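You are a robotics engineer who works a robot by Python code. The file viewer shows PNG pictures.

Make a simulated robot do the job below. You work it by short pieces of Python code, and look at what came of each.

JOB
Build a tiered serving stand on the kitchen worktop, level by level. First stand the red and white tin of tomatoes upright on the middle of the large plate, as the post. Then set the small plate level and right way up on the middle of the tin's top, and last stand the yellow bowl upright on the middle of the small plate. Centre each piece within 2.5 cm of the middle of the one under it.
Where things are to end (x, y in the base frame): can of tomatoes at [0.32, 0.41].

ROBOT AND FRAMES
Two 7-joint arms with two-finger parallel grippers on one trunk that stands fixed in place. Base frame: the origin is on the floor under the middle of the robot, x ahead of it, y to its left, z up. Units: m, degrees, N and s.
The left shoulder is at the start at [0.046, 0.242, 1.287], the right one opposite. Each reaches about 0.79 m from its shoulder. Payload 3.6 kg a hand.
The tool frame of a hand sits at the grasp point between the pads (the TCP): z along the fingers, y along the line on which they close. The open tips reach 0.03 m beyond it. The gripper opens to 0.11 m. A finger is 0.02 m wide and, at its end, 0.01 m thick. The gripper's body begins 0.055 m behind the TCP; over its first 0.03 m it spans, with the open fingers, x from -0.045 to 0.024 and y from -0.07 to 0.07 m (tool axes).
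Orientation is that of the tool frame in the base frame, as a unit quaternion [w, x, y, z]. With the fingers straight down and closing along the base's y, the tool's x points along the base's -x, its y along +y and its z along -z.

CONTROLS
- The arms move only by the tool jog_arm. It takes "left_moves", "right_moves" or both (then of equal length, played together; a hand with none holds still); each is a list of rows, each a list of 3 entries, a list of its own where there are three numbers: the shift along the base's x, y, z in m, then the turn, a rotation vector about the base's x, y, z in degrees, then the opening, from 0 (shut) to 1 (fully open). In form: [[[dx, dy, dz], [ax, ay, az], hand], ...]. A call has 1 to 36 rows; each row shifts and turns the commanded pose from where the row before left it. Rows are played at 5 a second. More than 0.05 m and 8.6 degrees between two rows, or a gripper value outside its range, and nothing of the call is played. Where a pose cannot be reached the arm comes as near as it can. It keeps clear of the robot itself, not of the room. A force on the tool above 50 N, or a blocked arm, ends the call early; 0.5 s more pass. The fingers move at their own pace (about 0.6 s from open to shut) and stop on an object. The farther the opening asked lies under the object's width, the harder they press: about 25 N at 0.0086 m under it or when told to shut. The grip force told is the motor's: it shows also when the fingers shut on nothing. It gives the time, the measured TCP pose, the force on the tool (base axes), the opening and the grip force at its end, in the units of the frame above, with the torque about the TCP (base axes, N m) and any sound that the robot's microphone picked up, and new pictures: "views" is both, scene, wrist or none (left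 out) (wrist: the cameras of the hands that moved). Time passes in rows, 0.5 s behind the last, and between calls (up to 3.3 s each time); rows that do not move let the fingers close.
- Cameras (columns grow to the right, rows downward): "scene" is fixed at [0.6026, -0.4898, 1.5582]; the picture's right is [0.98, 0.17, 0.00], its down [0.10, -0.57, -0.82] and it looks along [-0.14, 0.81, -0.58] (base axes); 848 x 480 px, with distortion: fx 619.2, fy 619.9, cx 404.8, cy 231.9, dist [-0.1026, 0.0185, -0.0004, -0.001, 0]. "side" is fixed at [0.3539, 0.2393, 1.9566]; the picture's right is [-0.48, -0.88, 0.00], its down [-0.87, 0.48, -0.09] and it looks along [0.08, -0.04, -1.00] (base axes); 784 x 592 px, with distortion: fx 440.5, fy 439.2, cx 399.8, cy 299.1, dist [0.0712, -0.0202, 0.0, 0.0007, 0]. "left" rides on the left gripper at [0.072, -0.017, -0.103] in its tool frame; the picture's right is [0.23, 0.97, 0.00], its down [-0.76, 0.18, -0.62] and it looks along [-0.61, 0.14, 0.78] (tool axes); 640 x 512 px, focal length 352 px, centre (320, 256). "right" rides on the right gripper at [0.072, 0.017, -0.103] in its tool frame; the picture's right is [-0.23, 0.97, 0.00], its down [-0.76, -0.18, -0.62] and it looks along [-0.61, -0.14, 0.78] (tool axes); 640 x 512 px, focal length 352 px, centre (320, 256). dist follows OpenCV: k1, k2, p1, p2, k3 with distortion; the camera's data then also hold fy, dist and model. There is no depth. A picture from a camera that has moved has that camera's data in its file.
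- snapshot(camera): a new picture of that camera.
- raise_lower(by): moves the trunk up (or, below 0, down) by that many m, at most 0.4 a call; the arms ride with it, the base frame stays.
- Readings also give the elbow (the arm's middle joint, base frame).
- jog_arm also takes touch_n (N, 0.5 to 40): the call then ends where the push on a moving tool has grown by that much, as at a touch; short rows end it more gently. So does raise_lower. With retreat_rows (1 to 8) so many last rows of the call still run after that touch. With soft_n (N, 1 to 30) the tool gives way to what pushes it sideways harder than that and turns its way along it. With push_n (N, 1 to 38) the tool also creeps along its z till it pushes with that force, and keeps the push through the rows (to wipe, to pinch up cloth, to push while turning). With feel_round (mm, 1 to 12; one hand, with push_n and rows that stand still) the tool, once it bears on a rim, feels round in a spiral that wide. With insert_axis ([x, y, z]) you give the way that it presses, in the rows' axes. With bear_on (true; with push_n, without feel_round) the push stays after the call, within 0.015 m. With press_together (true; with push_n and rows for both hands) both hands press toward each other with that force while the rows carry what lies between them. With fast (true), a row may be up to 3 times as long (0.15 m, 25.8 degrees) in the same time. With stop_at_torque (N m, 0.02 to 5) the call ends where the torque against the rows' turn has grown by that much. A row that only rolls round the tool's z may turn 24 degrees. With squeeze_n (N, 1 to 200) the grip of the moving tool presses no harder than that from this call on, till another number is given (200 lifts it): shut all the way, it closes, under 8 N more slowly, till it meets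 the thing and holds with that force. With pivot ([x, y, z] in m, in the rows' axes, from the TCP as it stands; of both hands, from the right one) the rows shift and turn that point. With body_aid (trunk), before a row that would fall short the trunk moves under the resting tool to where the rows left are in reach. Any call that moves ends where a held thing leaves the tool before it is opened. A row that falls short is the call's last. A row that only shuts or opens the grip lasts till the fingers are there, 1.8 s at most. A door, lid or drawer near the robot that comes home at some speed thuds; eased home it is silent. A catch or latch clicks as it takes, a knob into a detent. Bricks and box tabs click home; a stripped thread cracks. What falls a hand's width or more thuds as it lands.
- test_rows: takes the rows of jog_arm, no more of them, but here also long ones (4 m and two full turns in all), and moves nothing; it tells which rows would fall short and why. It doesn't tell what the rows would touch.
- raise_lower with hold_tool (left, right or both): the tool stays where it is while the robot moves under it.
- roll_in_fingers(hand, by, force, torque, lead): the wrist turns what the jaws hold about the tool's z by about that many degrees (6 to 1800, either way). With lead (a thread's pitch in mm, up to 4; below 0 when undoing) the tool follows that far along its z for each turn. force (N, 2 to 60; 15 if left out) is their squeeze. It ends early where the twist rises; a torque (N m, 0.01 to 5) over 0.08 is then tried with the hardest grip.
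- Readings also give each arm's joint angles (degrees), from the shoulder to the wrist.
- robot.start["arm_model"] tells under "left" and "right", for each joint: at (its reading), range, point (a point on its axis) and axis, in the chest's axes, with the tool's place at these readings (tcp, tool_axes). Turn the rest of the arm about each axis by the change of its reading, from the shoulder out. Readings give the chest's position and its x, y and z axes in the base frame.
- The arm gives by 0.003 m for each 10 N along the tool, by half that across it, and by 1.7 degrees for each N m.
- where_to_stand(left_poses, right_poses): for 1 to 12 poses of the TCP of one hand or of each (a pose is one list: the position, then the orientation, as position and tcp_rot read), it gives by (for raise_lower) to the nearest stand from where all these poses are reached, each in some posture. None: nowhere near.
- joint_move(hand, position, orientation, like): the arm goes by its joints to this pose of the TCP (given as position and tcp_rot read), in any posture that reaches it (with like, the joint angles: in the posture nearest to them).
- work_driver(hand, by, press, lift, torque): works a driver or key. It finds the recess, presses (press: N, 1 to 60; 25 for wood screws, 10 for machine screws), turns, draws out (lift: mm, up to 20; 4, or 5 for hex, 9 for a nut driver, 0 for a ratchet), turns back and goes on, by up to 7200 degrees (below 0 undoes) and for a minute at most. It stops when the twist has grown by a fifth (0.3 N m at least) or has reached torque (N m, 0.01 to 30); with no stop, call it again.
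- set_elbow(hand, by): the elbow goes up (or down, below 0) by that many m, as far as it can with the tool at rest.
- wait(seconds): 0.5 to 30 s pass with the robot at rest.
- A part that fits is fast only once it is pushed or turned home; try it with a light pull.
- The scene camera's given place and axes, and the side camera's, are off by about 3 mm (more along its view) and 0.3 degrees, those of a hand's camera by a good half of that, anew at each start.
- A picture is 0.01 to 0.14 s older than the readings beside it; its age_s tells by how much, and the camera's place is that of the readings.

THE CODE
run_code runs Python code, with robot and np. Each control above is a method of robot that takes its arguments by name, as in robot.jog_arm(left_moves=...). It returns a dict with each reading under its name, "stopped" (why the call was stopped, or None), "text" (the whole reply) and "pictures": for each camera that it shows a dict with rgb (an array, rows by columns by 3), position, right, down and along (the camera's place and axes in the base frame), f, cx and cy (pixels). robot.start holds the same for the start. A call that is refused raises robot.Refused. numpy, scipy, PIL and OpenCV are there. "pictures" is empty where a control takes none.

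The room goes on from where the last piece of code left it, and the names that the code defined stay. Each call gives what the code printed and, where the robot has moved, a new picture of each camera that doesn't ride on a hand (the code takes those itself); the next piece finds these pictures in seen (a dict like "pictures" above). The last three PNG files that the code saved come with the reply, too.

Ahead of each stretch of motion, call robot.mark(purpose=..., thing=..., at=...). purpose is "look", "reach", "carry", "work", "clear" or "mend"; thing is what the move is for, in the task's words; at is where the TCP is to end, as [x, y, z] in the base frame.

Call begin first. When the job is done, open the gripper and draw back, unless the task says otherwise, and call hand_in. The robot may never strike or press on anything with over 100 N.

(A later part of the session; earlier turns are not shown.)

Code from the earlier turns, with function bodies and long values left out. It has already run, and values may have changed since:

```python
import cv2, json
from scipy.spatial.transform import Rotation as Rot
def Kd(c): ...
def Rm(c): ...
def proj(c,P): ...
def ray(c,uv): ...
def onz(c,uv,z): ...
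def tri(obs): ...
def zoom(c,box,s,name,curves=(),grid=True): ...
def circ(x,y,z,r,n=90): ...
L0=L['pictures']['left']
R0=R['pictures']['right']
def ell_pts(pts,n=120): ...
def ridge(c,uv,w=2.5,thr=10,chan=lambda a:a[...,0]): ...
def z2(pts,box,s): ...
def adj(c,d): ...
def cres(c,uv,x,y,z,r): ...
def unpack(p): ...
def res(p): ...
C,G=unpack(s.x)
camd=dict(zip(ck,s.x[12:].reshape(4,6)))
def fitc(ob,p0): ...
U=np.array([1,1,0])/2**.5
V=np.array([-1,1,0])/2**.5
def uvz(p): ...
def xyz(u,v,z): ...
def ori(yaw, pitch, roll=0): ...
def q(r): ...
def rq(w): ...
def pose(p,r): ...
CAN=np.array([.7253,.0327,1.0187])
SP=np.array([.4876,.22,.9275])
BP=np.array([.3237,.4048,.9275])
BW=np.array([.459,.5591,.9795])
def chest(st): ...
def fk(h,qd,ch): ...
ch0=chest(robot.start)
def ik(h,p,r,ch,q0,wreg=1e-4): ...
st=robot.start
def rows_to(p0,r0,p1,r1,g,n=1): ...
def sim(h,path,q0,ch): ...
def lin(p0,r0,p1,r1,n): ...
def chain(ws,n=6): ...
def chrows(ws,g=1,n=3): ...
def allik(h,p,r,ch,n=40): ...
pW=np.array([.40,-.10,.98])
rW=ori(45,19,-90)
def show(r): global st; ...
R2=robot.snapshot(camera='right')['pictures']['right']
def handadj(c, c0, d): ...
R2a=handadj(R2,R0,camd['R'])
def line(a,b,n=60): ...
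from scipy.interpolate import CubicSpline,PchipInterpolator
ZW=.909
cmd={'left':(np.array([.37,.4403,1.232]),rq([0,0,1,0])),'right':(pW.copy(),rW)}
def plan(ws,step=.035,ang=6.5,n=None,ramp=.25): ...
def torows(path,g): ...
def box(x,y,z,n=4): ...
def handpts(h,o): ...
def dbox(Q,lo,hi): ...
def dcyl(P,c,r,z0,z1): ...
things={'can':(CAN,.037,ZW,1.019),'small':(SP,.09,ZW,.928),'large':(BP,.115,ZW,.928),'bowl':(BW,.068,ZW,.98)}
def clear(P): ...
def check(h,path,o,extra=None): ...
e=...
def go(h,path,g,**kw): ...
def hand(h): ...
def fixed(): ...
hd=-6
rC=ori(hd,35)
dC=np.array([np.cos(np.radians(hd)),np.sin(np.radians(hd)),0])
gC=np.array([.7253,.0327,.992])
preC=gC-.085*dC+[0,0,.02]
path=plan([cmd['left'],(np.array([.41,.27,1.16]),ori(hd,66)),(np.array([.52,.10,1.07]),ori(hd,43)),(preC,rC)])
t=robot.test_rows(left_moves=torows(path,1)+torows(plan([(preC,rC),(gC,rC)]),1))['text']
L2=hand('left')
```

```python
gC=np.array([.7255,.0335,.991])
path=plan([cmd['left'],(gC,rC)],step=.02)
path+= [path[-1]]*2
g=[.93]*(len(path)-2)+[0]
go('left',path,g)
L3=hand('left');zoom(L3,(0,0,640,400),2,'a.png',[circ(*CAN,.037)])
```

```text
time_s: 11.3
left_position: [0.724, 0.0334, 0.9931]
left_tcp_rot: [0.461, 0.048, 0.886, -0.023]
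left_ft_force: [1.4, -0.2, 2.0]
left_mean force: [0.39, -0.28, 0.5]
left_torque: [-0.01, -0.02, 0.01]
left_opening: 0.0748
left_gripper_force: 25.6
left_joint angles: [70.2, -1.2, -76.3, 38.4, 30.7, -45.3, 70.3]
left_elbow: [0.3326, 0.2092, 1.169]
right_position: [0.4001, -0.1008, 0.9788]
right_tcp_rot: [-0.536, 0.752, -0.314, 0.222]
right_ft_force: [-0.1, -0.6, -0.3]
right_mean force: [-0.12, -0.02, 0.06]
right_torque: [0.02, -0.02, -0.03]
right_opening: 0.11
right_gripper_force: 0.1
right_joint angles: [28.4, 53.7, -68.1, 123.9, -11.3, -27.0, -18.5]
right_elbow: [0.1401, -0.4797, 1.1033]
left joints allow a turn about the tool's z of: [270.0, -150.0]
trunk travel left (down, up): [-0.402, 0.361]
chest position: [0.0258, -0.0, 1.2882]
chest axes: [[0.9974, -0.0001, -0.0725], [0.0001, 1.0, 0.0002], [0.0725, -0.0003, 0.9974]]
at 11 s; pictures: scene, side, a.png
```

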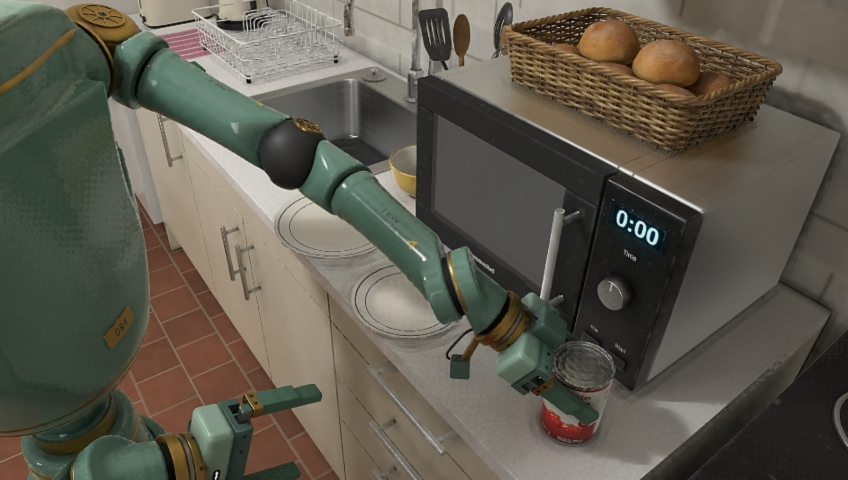

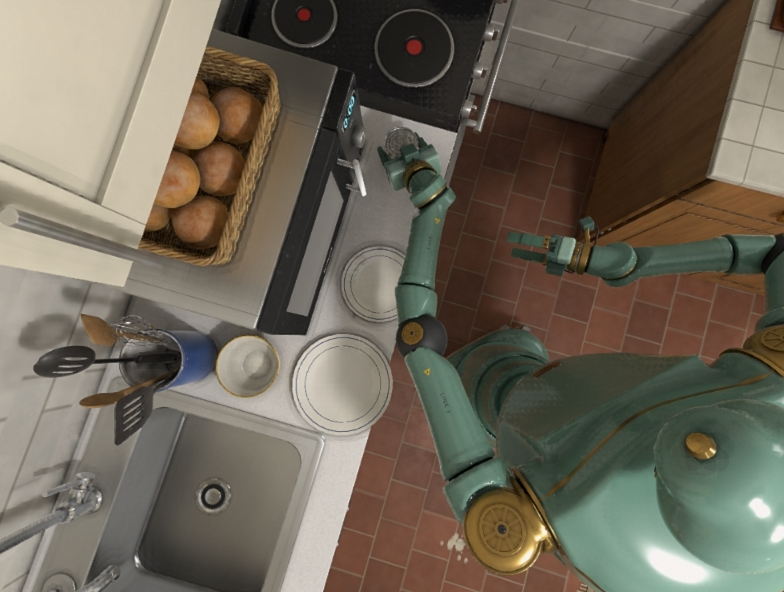

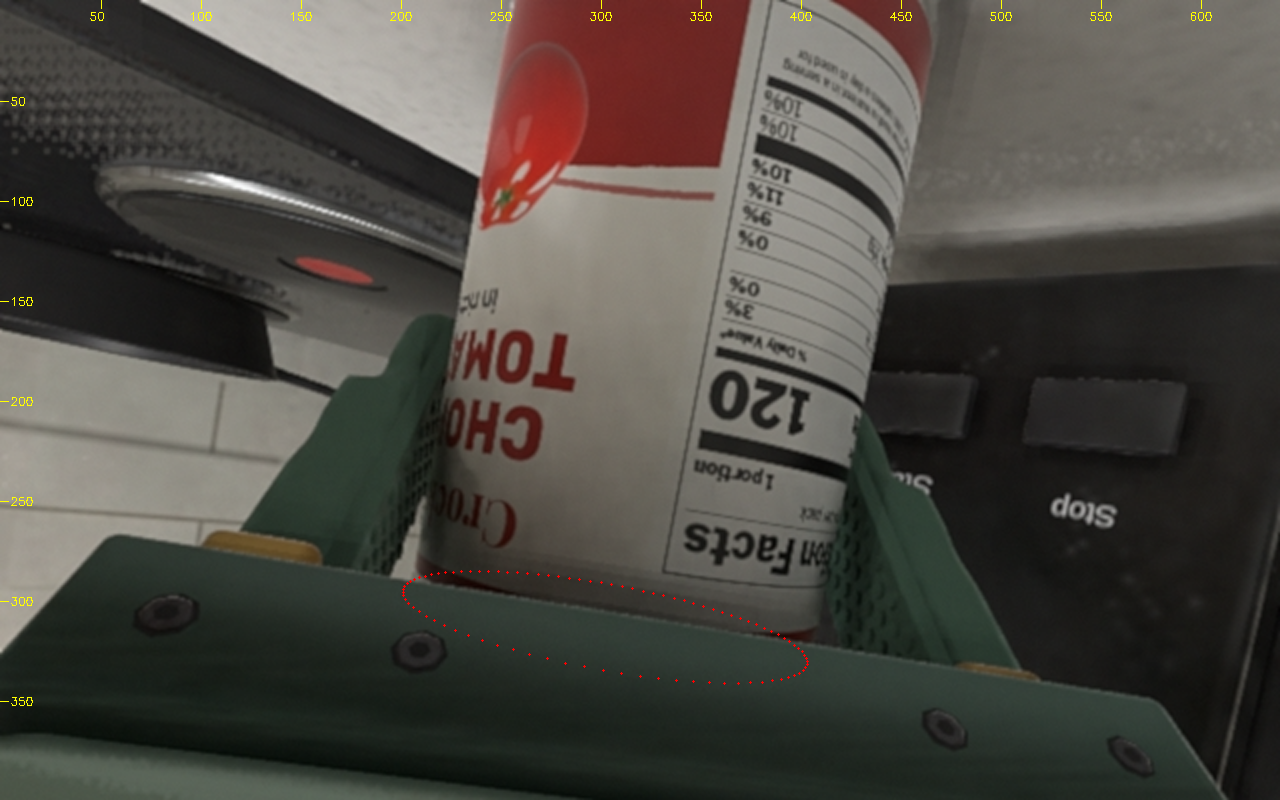

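```python
pg=np.array(st['left_position']);rg=rq(st['left_tcp_rot'])
canpts=rg.inv().apply(np.vstack([circ(CAN[0],CAN[1],z,.0375,16) for z in(ZW,.96,1.02)])-pg)
things.pop('can')
TG=np.array([.3235,.406])
def carrypath(he):
    return plan([cmd['left'],(np.array([.71,.034,1.025]),rC),(np.array([.60,.075,1.06]),rC),(np.array([.46,.23,1.065]),ori((hd+he)/2,35)),(np.array([.345,.385,1.055]),ori(he,35)),(np.array([TG[0],TG[1],1.02]),ori(he,35))],step=.032)
for he in(-35,-20,-6,10):
    path=carrypath(he);print(he,len(path))
    check('left',path[2:],.075,np.vstack([canpts,handpts('left',.075)]))
    for x,e,a,pts in sim('left',path,st['left_joint angles'],ch0)[12::3]:print('  ',x.round(0),round(e,4),round(a,1),pts[3],pts[5])
    print(robot.test_rows(left_moves=torows(path,0)+[[[0,0,-.03],[0,0,0],0]])['text'])
```

```text
-35 27
{'top': (0.007, 0), 'mw': (0.04, 0), 'handle': (0.035, 3), 'knob': (0.03, 0), 'keys': (0.031, 0), 'small': (0.051, 9), 'large': (0.008, 24), 'bowl': (0.088, 24)}
   [ 57.  45. -69. 121.  40. -80.  87.] 0.0 0.0 [0.241 0.446 1.151] [0.367 0.186 1.173]
   [ 53.  68. -69. 132.  37. -58.  76.] 0.0 0.0 [0.158 0.522 1.203] [0.316 0.282 1.174]
   [ 49.  91. -72. 135.  34. -26.  59.] 0.0 0.0 [0.067 0.555 1.279] [0.269 0.378 1.172]
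   [ 33. 108. -69. 129.  30.   7.  41.] 0.0 0.0 [0.021 0.548 1.353] [0.226 0.464 1.166]
   [ 39. 108. -82. 125.  29.  15.  31.] 0.0 0.0 [0.009 0.548 1.347] [0.2   0.492 1.137]
every row is in reach
-20 27
{'top': (0.007, 0), 'mw': (0.04, 0), 'handle': (0.035, 3), 'knob': (0.03, 0), 'keys': (0.031, 0), 'small': (0.051, 9), 'large': (0.008, 24), 'bowl': (0.086, 24)}
   [ 56.  44. -68. 121.  40. -85.  91.] 0.0 0.0 [0.244 0.439 1.146] [0.366 0.177 1.173]
   [ 51.  65. -68. 134.  36. -70.  86.] 0.0 0.0 [0.167 0.514 1.189] [0.31  0.262 1.174]
   [ 46.  89. -70. 139.  24. -44.  83.] 0.0 0.0 [0.076 0.554 1.268] [0.257 0.349 1.172]
   [ 53. 106. -86. 137.  -2. -17.  89.] 0.0 0.0 [0.002 0.55  1.329] [0.207 0.428 1.166]
   [  71.  110. -109.  133.  -17.   -9.   92.] 0.0 0.0 [-0.033  0.545  1.311] [0.181 0.456 1.137]
every row is in reach
-6 27
{'top': (0.007, 0), 'mw': (0.04, 0), 'handle': (0.035, 3), 'knob': (0.03, 0), 'keys': (0.031, 0), 'small': (0.051, 9), 'large': (0.008, 24), 'bowl': (0.086, 24)}
   [ 55.  42. -68. 121.  40. -90.  94.] 0.0 0.0 [0.247 0.432 1.14 ] [0.364 0.169 1.173]
   [ 50.  61. -67. 135.  37. -82.  95.] 0.0 0.0 [0.178 0.503 1.175] [0.307 0.244 1.174]
   [ 44.  84. -68. 143.  26. -63.  97.] 0.0 0.0 [0.092 0.55  1.248] [0.251 0.32  1.172]
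   [ 40. 104. -76. 143.   0. -41. 108.] 0.0004 0.1 [0.023 0.552 1.33 ] [0.199 0.392 1.166]
   [ 43. 107. -89. 139. -20. -36. 121.] 0.0 0.0 [0.007 0.55  1.335] [0.173 0.419 1.137]
every row is in reach
10 27
{'top': (0.007, 0), 'mw': (0.04, 0), 'handle': (0.035, 3), 'knob': (0.03, 0), 'keys': (0.031, 0), 'small': (0.051, 9), 'large': (0.008, 24), 'bowl': (0.09, 24)}
   [ 55.  40. -67. 121.  40. -95.  98.] 0.0 0.0 [0.25  0.423 1.134] [0.364 0.16  1.173]
   [ 48.  56. -65. 135.  39. -96. 104.] 0.0 0.0 [0.191 0.487 1.157] [0.306 0.223 1.174]
   [ 39.  75. -62. 143.  32. -86. 109.] 0.0065 0.3 [0.116 0.538 1.21 ] [0.257 0.288 1.17 ]
   [  9.  99. -46. 143.   9. -63. 124.] 0.0201 2.3 [0.063 0.554 1.316] [0.213 0.366 1.155]
   [ -7. 106. -45. 143.  -7. -66. 143.] 0.0066 0.9 [0.078 0.548 1.348] [0.177 0.382 1.132]
left hand would fall short: row 18, 19, 20, 21, 22 (row 18: joint 4 at its end (1 is at the shoulder); short by 0.017 m and 1.0 degrees; another posture of the arm reaches the last pose; with body_aid the robot looks for a place from which the rows are in reach)
at 11 s; pictures: scene, side
```

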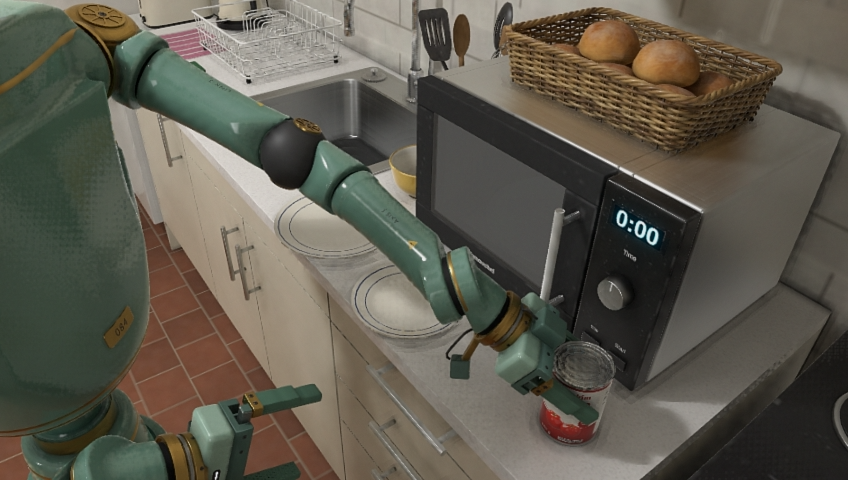

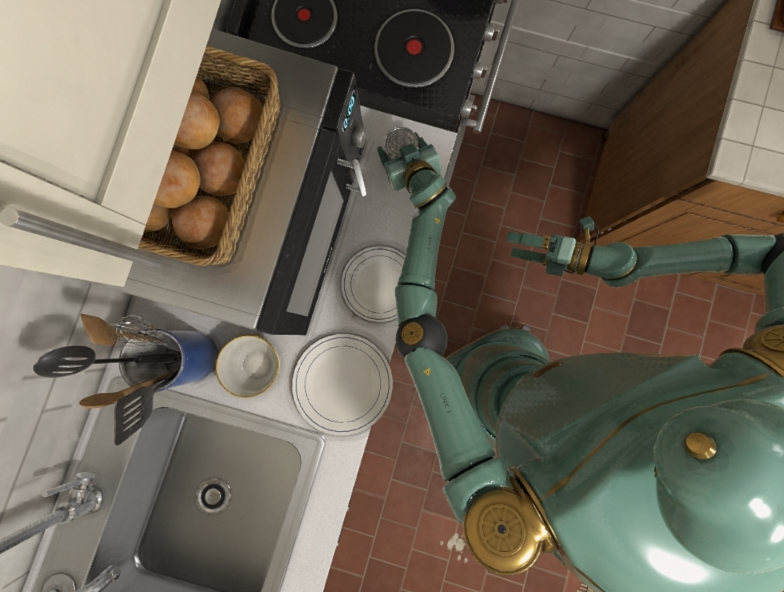

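```python
def bowlori(hdg,tilt=12):  # grips the rim on the side hdg+90, fingers along the wall
    return ori(hdg,90)*Rot.from_euler('x',tilt,degrees=True)
def rad(a):return np.array([np.cos(np.radians(a)),np.sin(np.radians(a)),0])
print(bowlori(45).apply([0,0,1])@V)
for he in(-35,-22,-12):
    ws=[cmd['left'],(np.array([.60,.075,1.06]),rC),(np.array([.46,.23,1.065]),ori((hd+he)/2,35)),(np.array([TG[0],TG[1],1.03]),ori(he,35)),(np.array([TG[0],TG[1],.995]),ori(he,35)),
        (np.array([.315,.42,1.075]),ori(he,42)),(np.array([.33,.56,1.12]),ori(25,75)),(BW+.065*rad(140)+[0,0,.1],bowlori(50)),(BW+.065*rad(140)+[0,0,.005],bowlori(50)),(BW+.065*rad(140)+[0,0,.16],bowlori(50)),(np.r_[TG,1.11]+.065*rad(110),bowlori(20))]
    print(he)
    for x,e,a,pts in sim('left',chain(ws),st['left_joint angles'],ch0)[5::6]:print('  ',x.round(0),round(e,4),round(a,1),pts[3],pts[5])
    print(robot.test_rows(left_moves=chrows(ws,0))['text'])
```

```text
-0.20791169081775934
-35
   [ 62.  23. -70.  96.  38. -84.  89.] 0.0 0.0 [0.303 0.342 1.139] [0.445 0.091 1.169]
   [ 53.  69. -69. 133.  37. -57.  76.] 0.0 0.0 [0.155 0.524 1.205] [0.314 0.285 1.174]
   [ 55. 109. -94. 125.   4.  14.  55.] 0.0 0.0 [-0.013  0.547  1.332] [0.196 0.495 1.139]
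   [  66.  105. -108.  121.    9.   14.   46.] 0.0 0.0 [-0.005  0.551  1.304] [0.196 0.495 1.104]
   [ 32. 119. -69. 129.  -2.  16.  69.] 0.0 0.0 [-0.005  0.529  1.405] [0.199 0.501 1.202]
   [-10. 146. -42. 113. -26.  24. 165.] 0.0 0.0 [0.128 0.433 1.522] [0.285 0.539 1.304]
   [-35. 133. -24.  76. -19.  56. 168.] 0.0 0.0 [0.194 0.478 1.431] [0.379 0.626 1.265]
   [-52. 127. -13.  71. -16.  47. 168.] 0.0 0.0 [0.214 0.494 1.368] [0.379 0.626 1.17 ]
   [-28. 138. -29.  76. -21.  64. 167.] 0.0 0.0 [0.183 0.463 1.462] [0.379 0.626 1.325]
   [ -7. 144. -37. 119. -27.  41. 158.] 0.0 0.0 [0.115 0.441 1.519] [0.288 0.504 1.296]
every row is in reach
-22
   [ 62.  23. -70.  96.  38. -84.  89.] 0.0 0.0 [0.303 0.342 1.139] [0.445 0.091 1.169]
   [ 51.  66. -68. 134.  36. -68.  85.] 0.0 0.0 [0.163 0.517 1.193] [0.309 0.268 1.174]
   [  70.  111. -108.  132.  -25.   -5.   97.] 0.0 0.0 [-0.037  0.544  1.315] [0.179 0.464 1.139]
   [  86.  109. -126.  128.  -30.   -5.   97.] 0.0 0.0 [-0.034  0.545  1.282] [0.179 0.464 1.104]
   [ 39. 119. -75. 135. -15.  -1.  98.] 0.0 0.0 [-0.022  0.528  1.398] [0.184 0.473 1.202]
   [-10. 146. -42. 113. -26.  24. 165.] 0.0 0.0 [0.128 0.433 1.522] [0.285 0.539 1.304]
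   [-35. 133. -24.  76. -19.  56. 168.] 0.0 0.0 [0.194 0.478 1.431] [0.379 0.626 1.265]
   [-52. 127. -13.  71. -16.  47. 168.] 0.0 0.0 [0.214 0.494 1.368] [0.379 0.626 1.17 ]
   [-28. 138. -29.  76. -21.  64. 167.] 0.0 0.0 [0.183 0.463 1.462] [0.379 0.626 1.325]
   [ -7. 144. -37. 119. -27.  41. 158.] 0.0 0.0 [0.115 0.441 1.519] [0.288 0.504 1.296]
every row is in reach
-12
   [ 62.  23. -70.  96.  38. -84.  89.] 0.0 0.0 [0.303 0.342 1.139] [0.445 0.091 1.169]
   [ 50.  64. -67. 135.  36. -77.  91.] 0.0 0.0 [0.171 0.51  1.183] [0.306 0.254 1.174]
   [ 50. 109. -94. 137. -30. -25. 120.] 0.0 0.0 [-0.009  0.547  1.338] [0.171 0.438 1.139]
   [  52.  104. -101.  132.  -37.  -28.  126.] 0.0 0.0 [0.008 0.552 1.314] [0.171 0.438 1.104]
   [ 33. 120. -72. 140. -13. -16. 111.] 0.0 0.0 [-0.011  0.526  1.409] [0.177 0.449 1.202]
   [-10. 146. -42. 113. -26.  24. 165.] 0.0 0.0 [0.128 0.433 1.522] [0.285 0.539 1.304]
   [-35. 133. -24.  76. -19.  56. 168.] 0.0 0.0 [0.194 0.478 1.431] [0.379 0.626 1.265]
   [-52. 127. -13.  71. -16.  47. 168.] 0.0 0.0 [0.214 0.494 1.368] [0.379 0.626 1.17 ]
   [-28. 138. -29.  76. -21.  64. 167.] 0.0 0.0 [0.183 0.463 1.462] [0.379 0.626 1.325]
   [ -7. 144. -37. 119. -27.  41. 158.] 0.0 0.0 [0.115 0.441 1.519] [0.288 0.504 1.296]
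every row is in reach
at 11 s; pictures: scene, side
```

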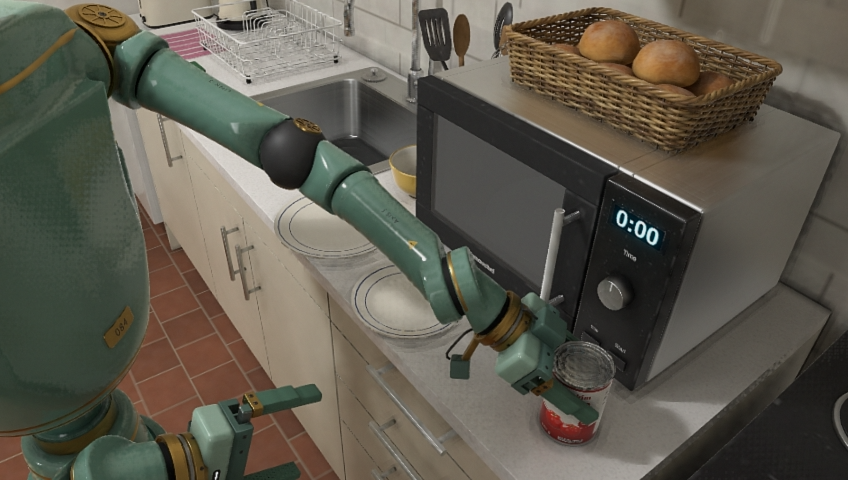

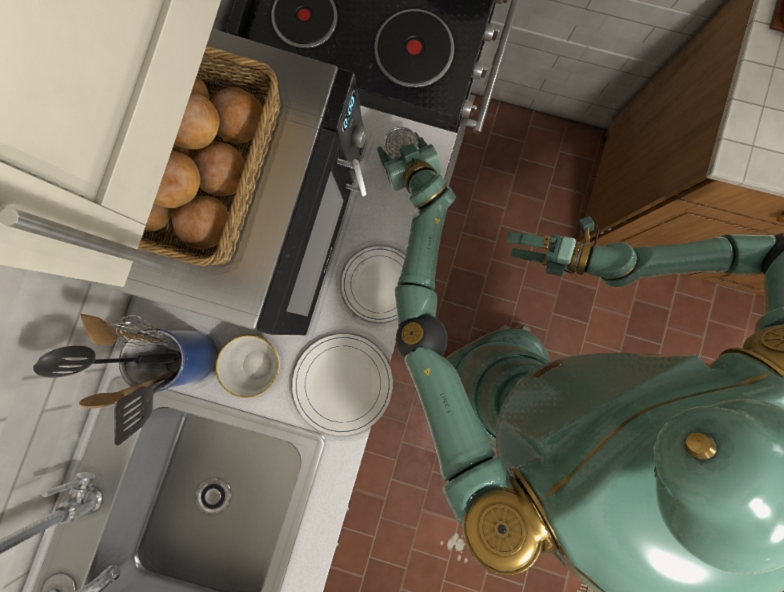

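```python
he=-32;path=carrypath(he)
robot.mark(purpose='carry',thing='red and white tin of tomatoes',at=[TG[0],TG[1],.998])
go('left',path,0)
L4=hand('left');S4,T4=fixed()
p=np.array(st['left_position']);r=rq(st['left_tcp_rot'])
cb=p+r.apply(rg.inv().apply(circ(CAN[0],CAN[1],ZW+.002,.0375)-pg));ct=p+r.apply(rg.inv().apply(circ(CAN[0],CAN[1],1.02,.0375)-pg))
print(cb.mean(0),ct.mean(0))
zoom(L4,(0,0,640,400),2,'a.png',[circ(*G['bo']),circ(*G['bi'])]);zoom(S4,(230,80,430,280),4,'b.png',[cb,ct,circ(*G['bo'])]);zoom(T4,(250,300,430,480),5,'c.png',[ct,circ(*G['bo'])])
```

```text
time_s: 13.4
left_position: [0.6406, 0.0548, 1.0584]
left_tcp_rot: [0.462, 0.049, 0.885, -0.025]
left_ft_force: [0.2, -0.5, -0.1]
left_torque: [-0.01, 0.03, 0.04]
left_opening: 0.0
left_gripper_force: 18.8
left_joint angles: [65.8, 18.1, -71.0, 84.4, 36.8, -76.9, 84.3]
left_elbow: [0.32, 0.3107, 1.1546]
right_position: [0.4012, -0.1014, 0.9781]
right_tcp_rot: [-0.537, 0.751, -0.314, 0.221]
right_ft_force: [-0.6, -1.0, -0.1]
right_torque: [0.01, 0.0, 0.02]
right_opening: 0.11
right_gripper_force: 0.1
right_joint angles: [28.2, 53.6, -68.1, 123.7, -11.5, -26.8, -18.5]
right_elbow: [0.1402, -0.4753, 1.1035]
left joints allow a turn about the tool's z of: [310.0, -140.0]
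trunk travel left (down, up): [-0.403, 0.36]
chest position: [0.0268, -0.002, 1.2885]
chest axes: [[0.9973, 0.0001, -0.0732], [0.0, 1.0, 0.0016], [0.0732, -0.0016, 0.9973]]
stopped in row 9 (left hand): the held thing left the tool; the commanded pose is now the measured one
[0.642 0.054 0.976] [0.642 0.054 1.085]
at 13 s; pictures: scene, side, a.png, b.png, c.png
```

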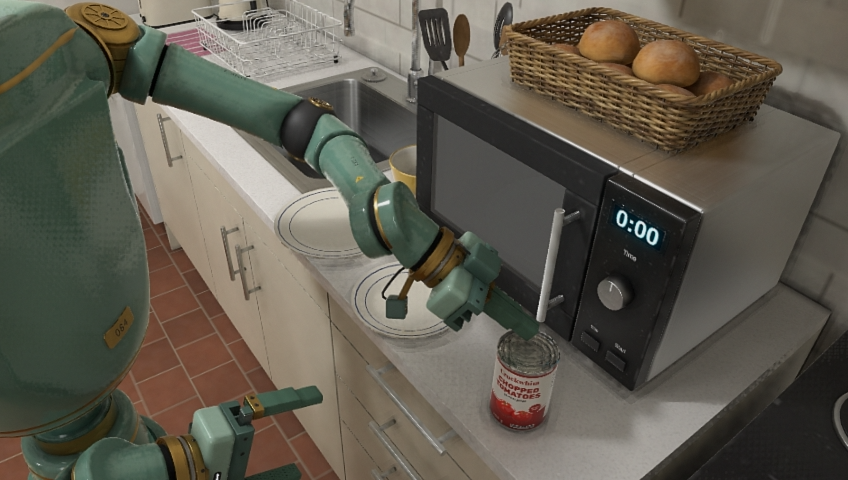

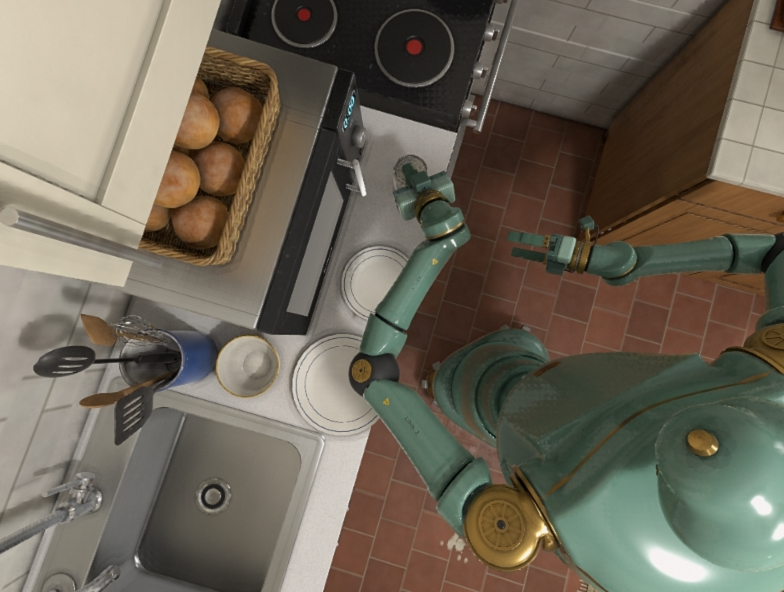

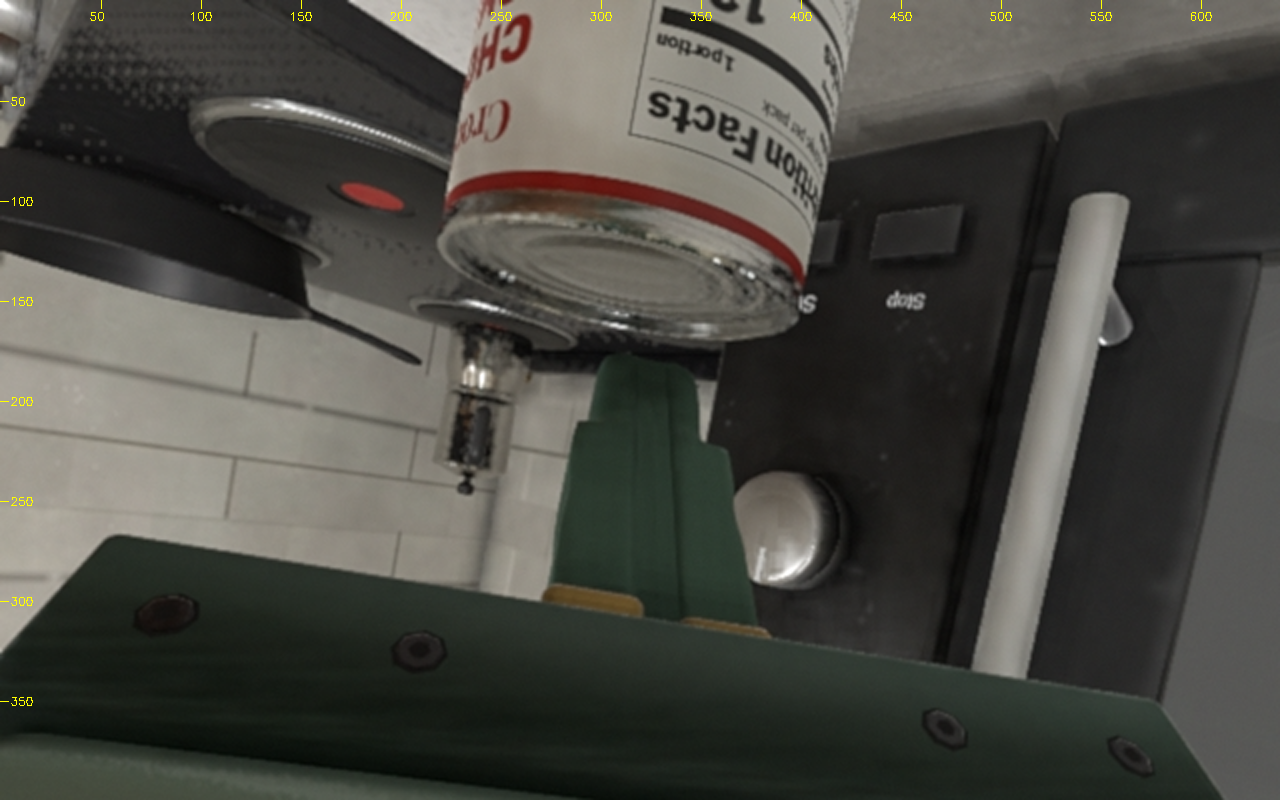

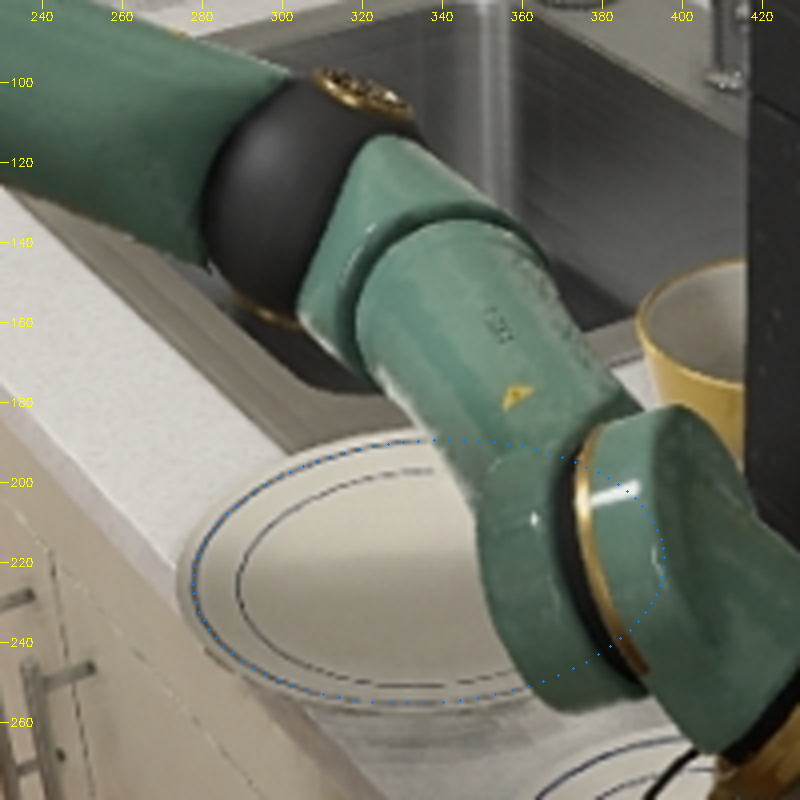

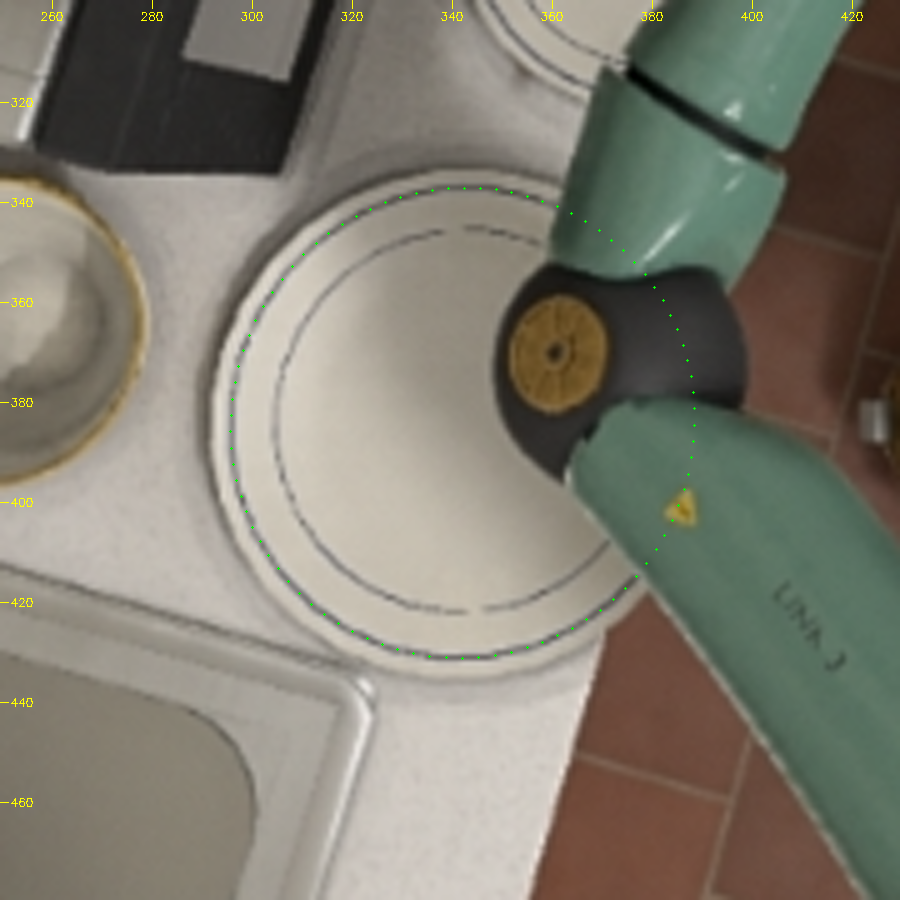

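```python
zoom(S4,(460,300,600,450),6,'a.png');zoom(T4,(370,130,460,220),8,'b.png')
print(fitc([(L4,z2([(438,243),(470,208),(560,191),(700,222),(790,285),(802,310),(720,341),(600,331),(500,294)],(0,0),2)),
 (S4,np.array([(497,347),(528,329),(560,352),(530,375)]))],[.665,.045,1.02,.037]))
```

```text
(array([0.661, 0.044, 1.018, 0.038]), array([ 0.9,  0.7, -7.8, -7.5,  0.4,  0.3, -3.9, -6.7, -3.8,  0. ,  0.4,  0.3, -0.6]))
at 13 s; pictures: a.png, b.png
```

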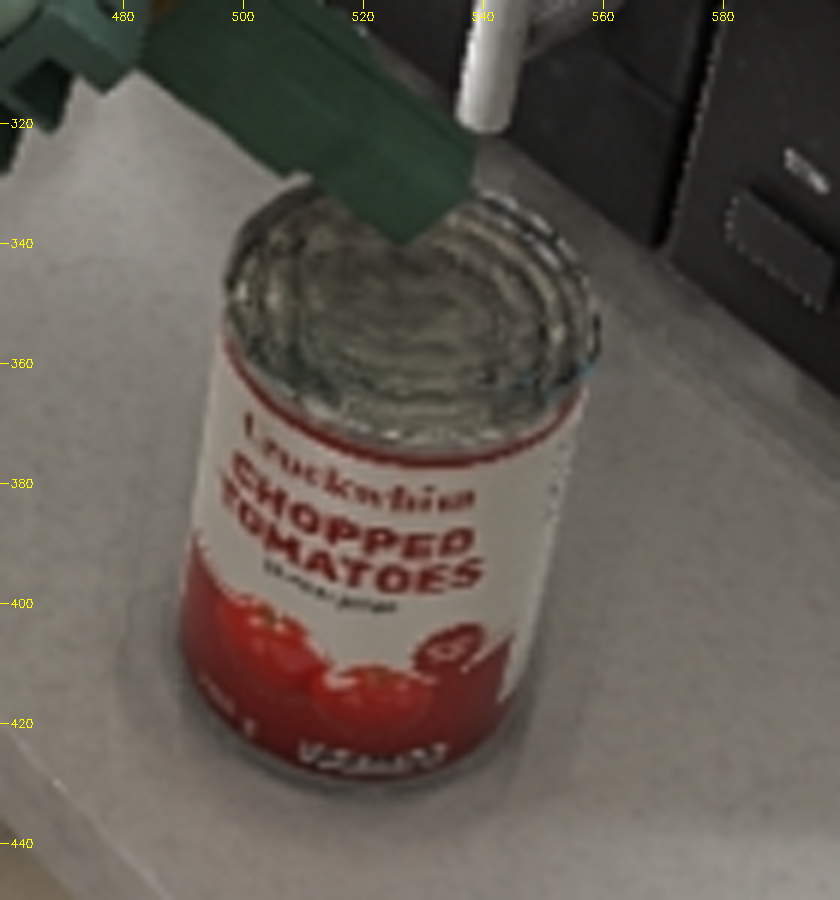

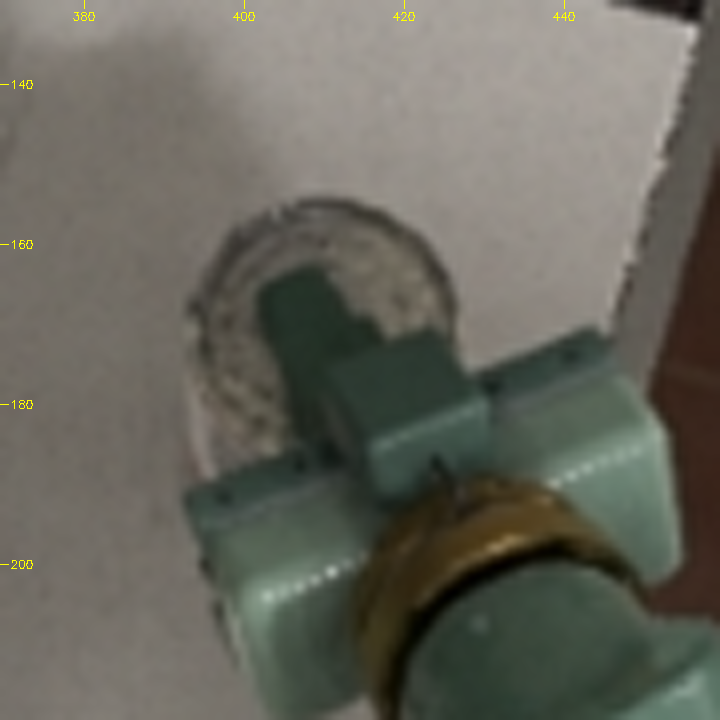

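```python
c2,e=fitc([(S4,z2([(226,290),(260,212),(490,192),(565,240),(600,325),(570,395),(430,452),(300,415)],(460,300),6)),(T4,z2([(190,310),(240,222),(320,199),(410,228),(457,315)],(370,130),8))],[.665,.045,1.02,.037]);print(c2.round(4),e)
CAN2=np.array([c2[0],c2[1]+.0005,1.02])
gC=np.r_[CAN2[:2],.9855]+.002*dC
p0_,r0_=cmd['left']
a=plan([(p0_,r0_),(np.r_[gC[:2]-.008*dC[:2],p0_[2]],rC)],n=3,ramp=0)
b=plan([a[-1],(gC,rC)],step=.018)
path=a+b[1:];path+=[path[-1]]*5
g=[1]*(len(path)-5)+[0]*4
things['can']=(CAN2,.0375,ZW,1.02);check('left',b,.11);things.pop('can')
robot.mark(purpose='mend',thing='red and white tin of tomatoes',at=gC.tolist())
go('left',path,g,squeeze_n=60)
L5=hand('left');zoom(L5,(0,0,640,400),2,'a.png')
```

```text
[0.661 0.046 1.017 0.038] [ 0.7 -0.  -0.5 -0.8  0.1  0.8 -0.7 -0.9  0.6 -0.1  0.3  0.   0.2]
{'top': (0.045, 6), 'mw': (0.06, 6), 'handle': (0.026, 6), 'knob': (0.046, 1), 'keys': (0.051, 6), 'small': (0.074, 6), 'can': (0.012, 6)}
time_s: 16.9
left_position: [0.6603, 0.0478, 0.9857]
left_tcp_rot: [0.462, 0.045, 0.886, -0.023]
left_ft_force: [-0.4, -2.1, 1.7]
left_mean force: [0.1, -1.22, 1.08]
left_torque: [-0.01, -0.12, -0.07]
left_opening: 0.0738
left_gripper_force: 25.0
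left_joint angles: [62.9, 12.1, -75.2, 68.4, 26.8, -62.5, 83.7]
left_elbow: [0.3169, 0.2787, 1.1322]
right_position: [0.3997, -0.1003, 0.9801]
right_tcp_rot: [-0.536, 0.752, -0.314, 0.222]
right_ft_force: [0.1, -0.1, 0.5]
right_mean force: [-0.07, -0.03, -0.02]
right_torque: [-0.02, 0.02, -0.03]
right_opening: 0.11
right_gripper_force: 0.1
right_joint angles: [28.3, 53.7, -68.1, 123.8, -11.4, -26.8, -18.5]
right_elbow: [0.1373, -0.4766, 1.1013]
left joints allow a turn about the tool's z of: [300.0, -140.0]
trunk travel left (down, up): [-0.403, 0.36]
chest position: [0.027, -0.0008, 1.2888]
chest axes: [[0.9974, 0.0, -0.0719], [0.0, 1.0, 0.0003], [0.0719, -0.0003, 0.9974]]
at 17 s; pictures: scene, side, a.png
```

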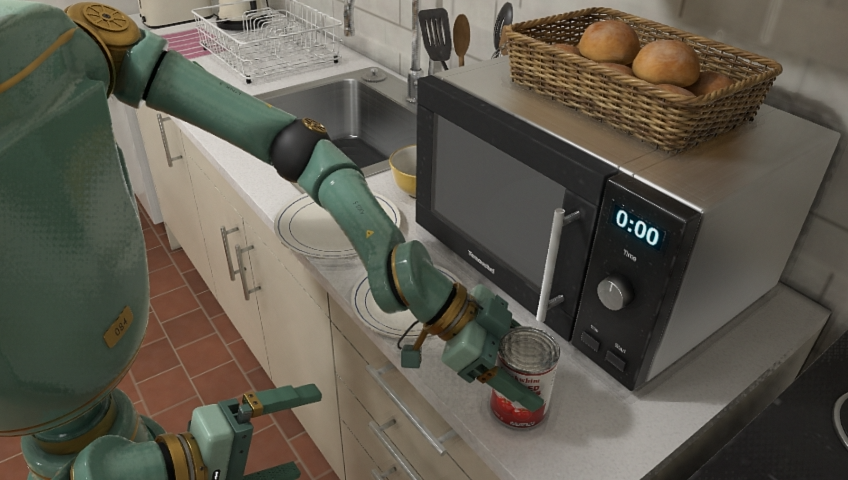

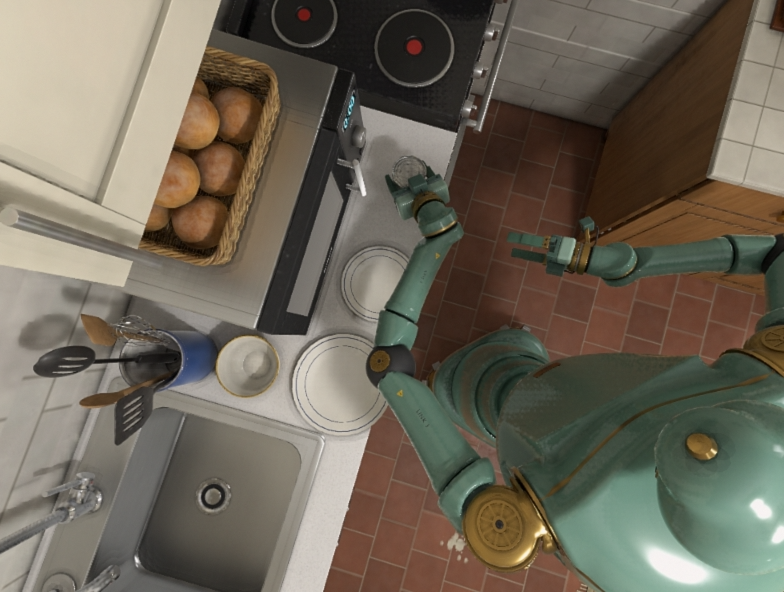

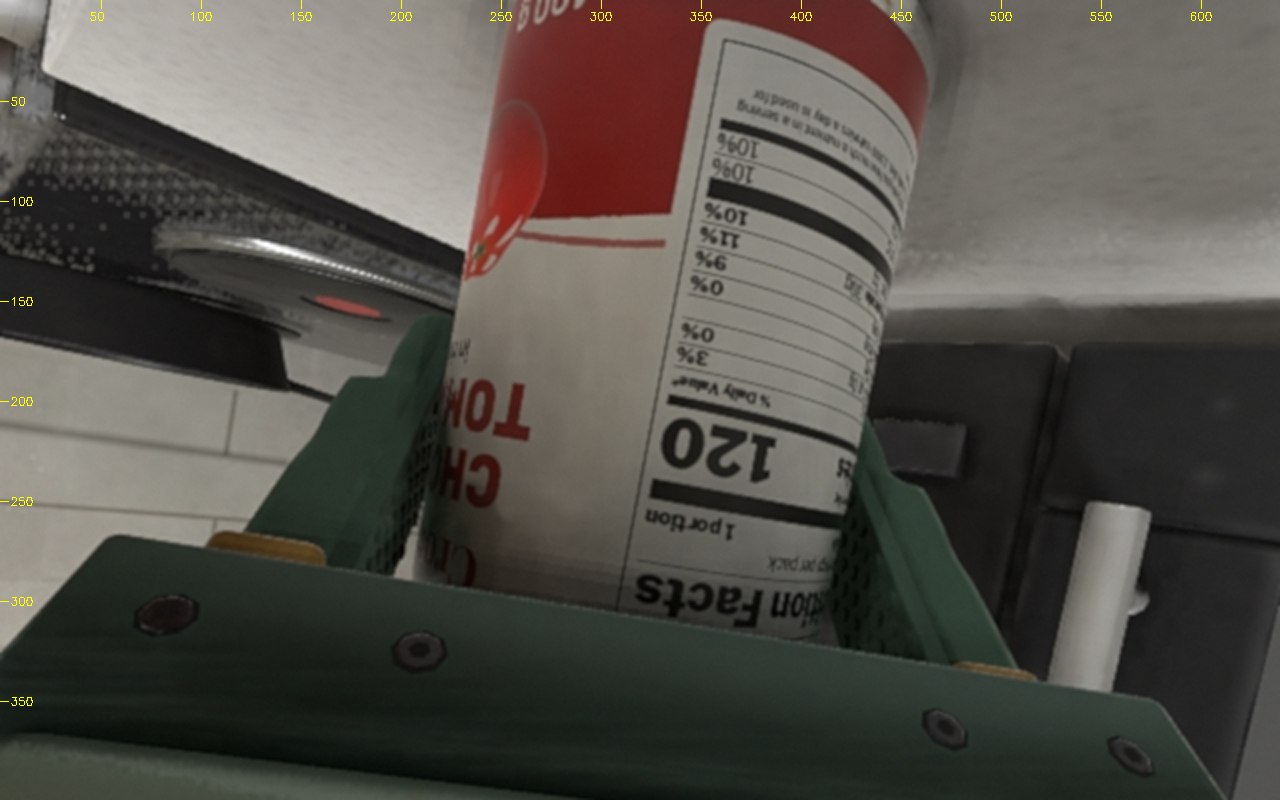

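```python
pg=np.array(st['left_position']);rg=rq(st['left_tcp_rot'])
robot.mark(purpose='carry',thing='red and white tin of tomatoes',at=[TG[0],TG[1],.99])
path=plan([cmd['left'],(cmd['left'][0]+[0,0,.018],rC)],n=5)
go('left',path,0)
L6=hand('left');zoom(L6,(0,0,640,400),2,'a.png')
def shift(a,b,bx):
    x0,y0,x1,y1=bx;A=cv2.cvtColor(a['rgb'],cv2.COLOR_RGB2GRAY);B=cv2.cvtColor(b['rgb'],cv2.COLOR_RGB2GRAY)
    m=cv2.matchTemplate(B,A[y0:y1,x0:x1],cv2.TM_CCOEFF_NORMED);_,v,_,l=cv2.minMaxLoc(m);return l[0]-x0,l[1]-y0,round(v,2)
print(shift(L5,L6,(325,190,420,260)),shift(L5,L6,(240,70,330,140)))
```

```text
time_s: 18.2
left_position: [0.6602, 0.0488, 1.0028]
left_tcp_rot: [0.461, 0.044, 0.886, -0.023]
left_ft_force: [0.0, 0.0, -4.7]
left_torque: [0.01, 0.01, -0.02]
left_opening: 0.0738
left_gripper_force: 24.9
left_joint angles: [64.7, 13.0, -75.3, 70.9, 29.8, -65.2, 83.9]
left_elbow: [0.3188, 0.2871, 1.1425]
right_position: [0.4002, -0.1003, 0.9799]
right_tcp_rot: [-0.536, 0.752, -0.314, 0.222]
right_ft_force: [0.3, 0.5, -0.1]
right_torque: [-0.03, 0.02, 0.01]
right_opening: 0.11
right_gripper_force: 0.2
right_joint angles: [28.2, 53.7, -68.0, 123.7, -11.5, -26.8, -18.5]
right_elbow: [0.1386, -0.4804, 1.106]
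left joints allow a turn about the tool's z of: [300.0, -140.0]
trunk travel left (down, up): [-0.403, 0.36]
chest position: [0.0276, 0.0007, 1.2888]
chest axes: [[0.9974, 0.0, -0.0723], [0.0, 1.0, 0.0001], [0.0723, -0.0001, 0.9974]]
(0, 0, 1.0) (0, 0, 1.0)
at 18 s; pictures: scene, side, a.png
```

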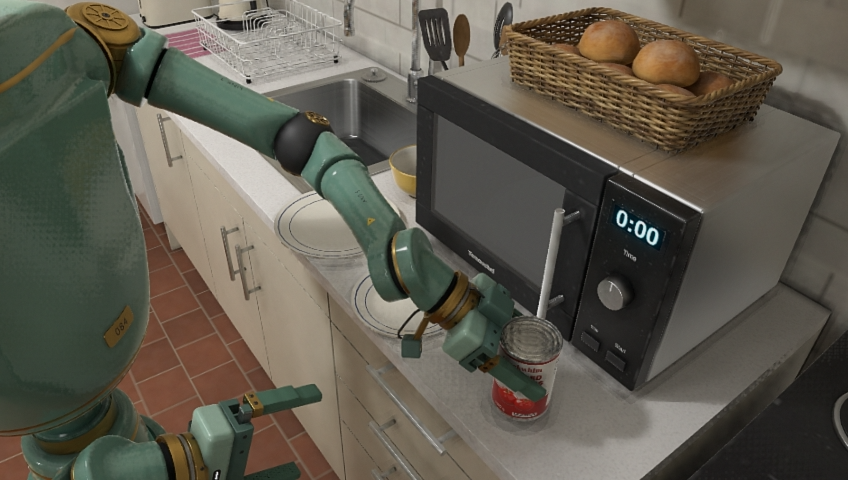

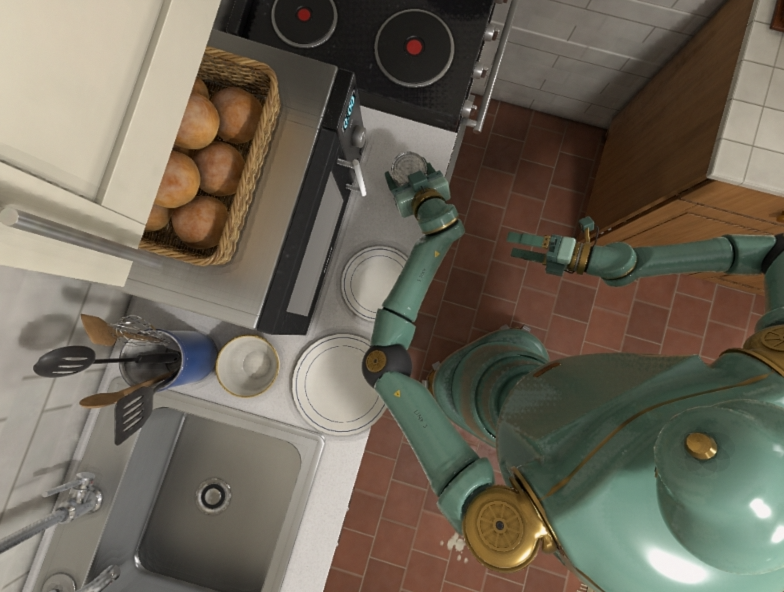

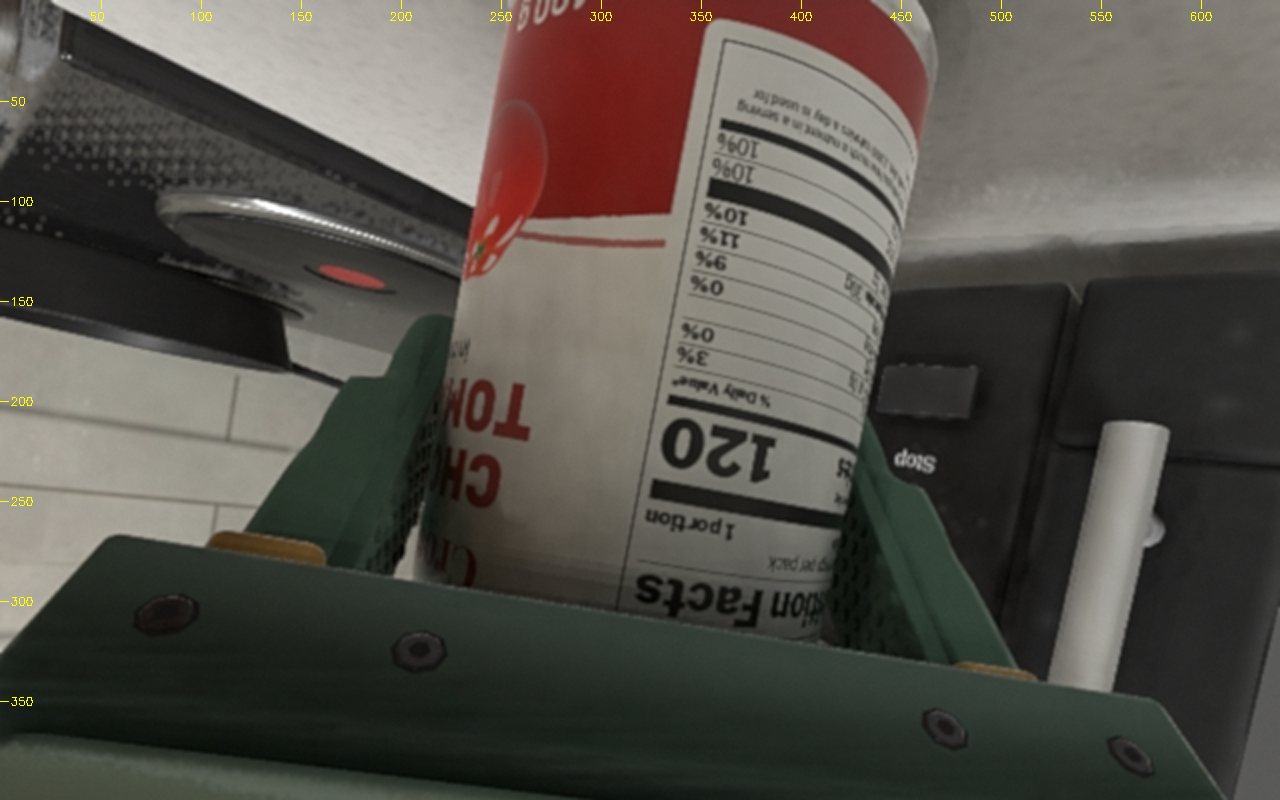

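```python
canoff=np.r_[CAN2[:2]+[-.001,.001],ZW]-pg
canpts=rg.inv().apply(np.vstack([circ(*(pg+canoff)[:2],z,.0375,16) for z in(ZW,.96,1.02)])-pg)
he=-32
path=plan([cmd['left'],(np.array([.61,.075,1.032]),rC),(np.array([.46,.23,1.038]),ori((hd+he)/2,35)),(np.array([.345,.383,1.032]),ori(he,35)),(np.array([TG[0],TG[1],1.008]),ori(he,35))],step=.022,ang=4)
print(len(path));check('left',path,.075,np.vstack([canpts,handpts('left',.075)]))
t=robot.test_rows(left_moves=torows(path,0)+[[[0,0,-.025],[0,0,0],0]])['text'];print(t);assert t.startswith('every')
go('left',path,0)
L7=hand('left');S7,T7=fixed();print(shift(L5,L7,(325,190,420,260)))
p=np.array(st['left_position']);r=rq(st['left_tcp_rot'])
cb=p+r.apply(rg.inv().apply(circ(*(pg+canoff)[:2],ZW+.002,.0375)-pg));ct=p+r.apply(rg.inv().apply(circ(*(pg+canoff)[:2],1.02,.0375)-pg))
print(cb.mean(0),ct.mean(0))
zoom(L7,(0,0,640,400),2,'a.png',[circ(*G['bo']),circ(*G['bi'])]);zoom(S7,(230,80,430,280),4,'b.png',[cb,ct,circ(*G['bo'])]);zoom(T7,(250,300,430,480),5,'c.png',[ct,circ(*G['bo'])])
```

```text
33
{'top': (0.018, 0), 'mw': (0.066, 25), 'handle': (0.039, 0), 'knob': (0.068, 0), 'keys': (0.065, 0), 'small': (0.031, 10), 'large': (0.003, 32), 'bowl': (0.086, 32)}
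every row is in reach
time_s: 25.7
left_position: [0.32, 0.4081, 1.0077]
left_tcp_rot: [0.445, 0.24, 0.853, -0.129]
left_ft_force: [-0.5, -0.3, -4.4]
left_torque: [0.02, 0.01, -0.02]
left_opening: 0.0738
left_gripper_force: 25.2
left_joint angles: [74.0, 108.6, -113.0, 124.3, -7.0, 10.1, 65.1]
left_elbow: [-0.0272, 0.5476, 1.3011]
right_position: [0.3998, -0.0998, 0.9801]
right_tcp_rot: [-0.537, 0.752, -0.312, 0.222]
right_ft_force: [-0.1, -0.1, 0.1]
right_torque: [-0.01, 0.04, 0.02]
right_opening: 0.11
right_gripper_force: 0.0
right_joint angles: [28.4, 53.7, -68.1, 123.9, -11.2, -27.0, -18.5]
right_elbow: [0.1375, -0.4753, 1.1044]
left joints allow a turn about the tool's z of: [290.0, -180.0]
trunk travel left (down, up): [-0.403, 0.36]
chest position: [0.0265, 0.0011, 1.2878]
chest axes: [[0.9974, 0.0, -0.0725], [0.0, 1.0, -0.0004], [0.0725, 0.0004, 0.9974]]
(0, 0, 0.99)
[0.319 0.407 0.933] [0.319 0.408 1.042]
at 26 s; pictures: scene, side, a.png, b.png, c.png
```

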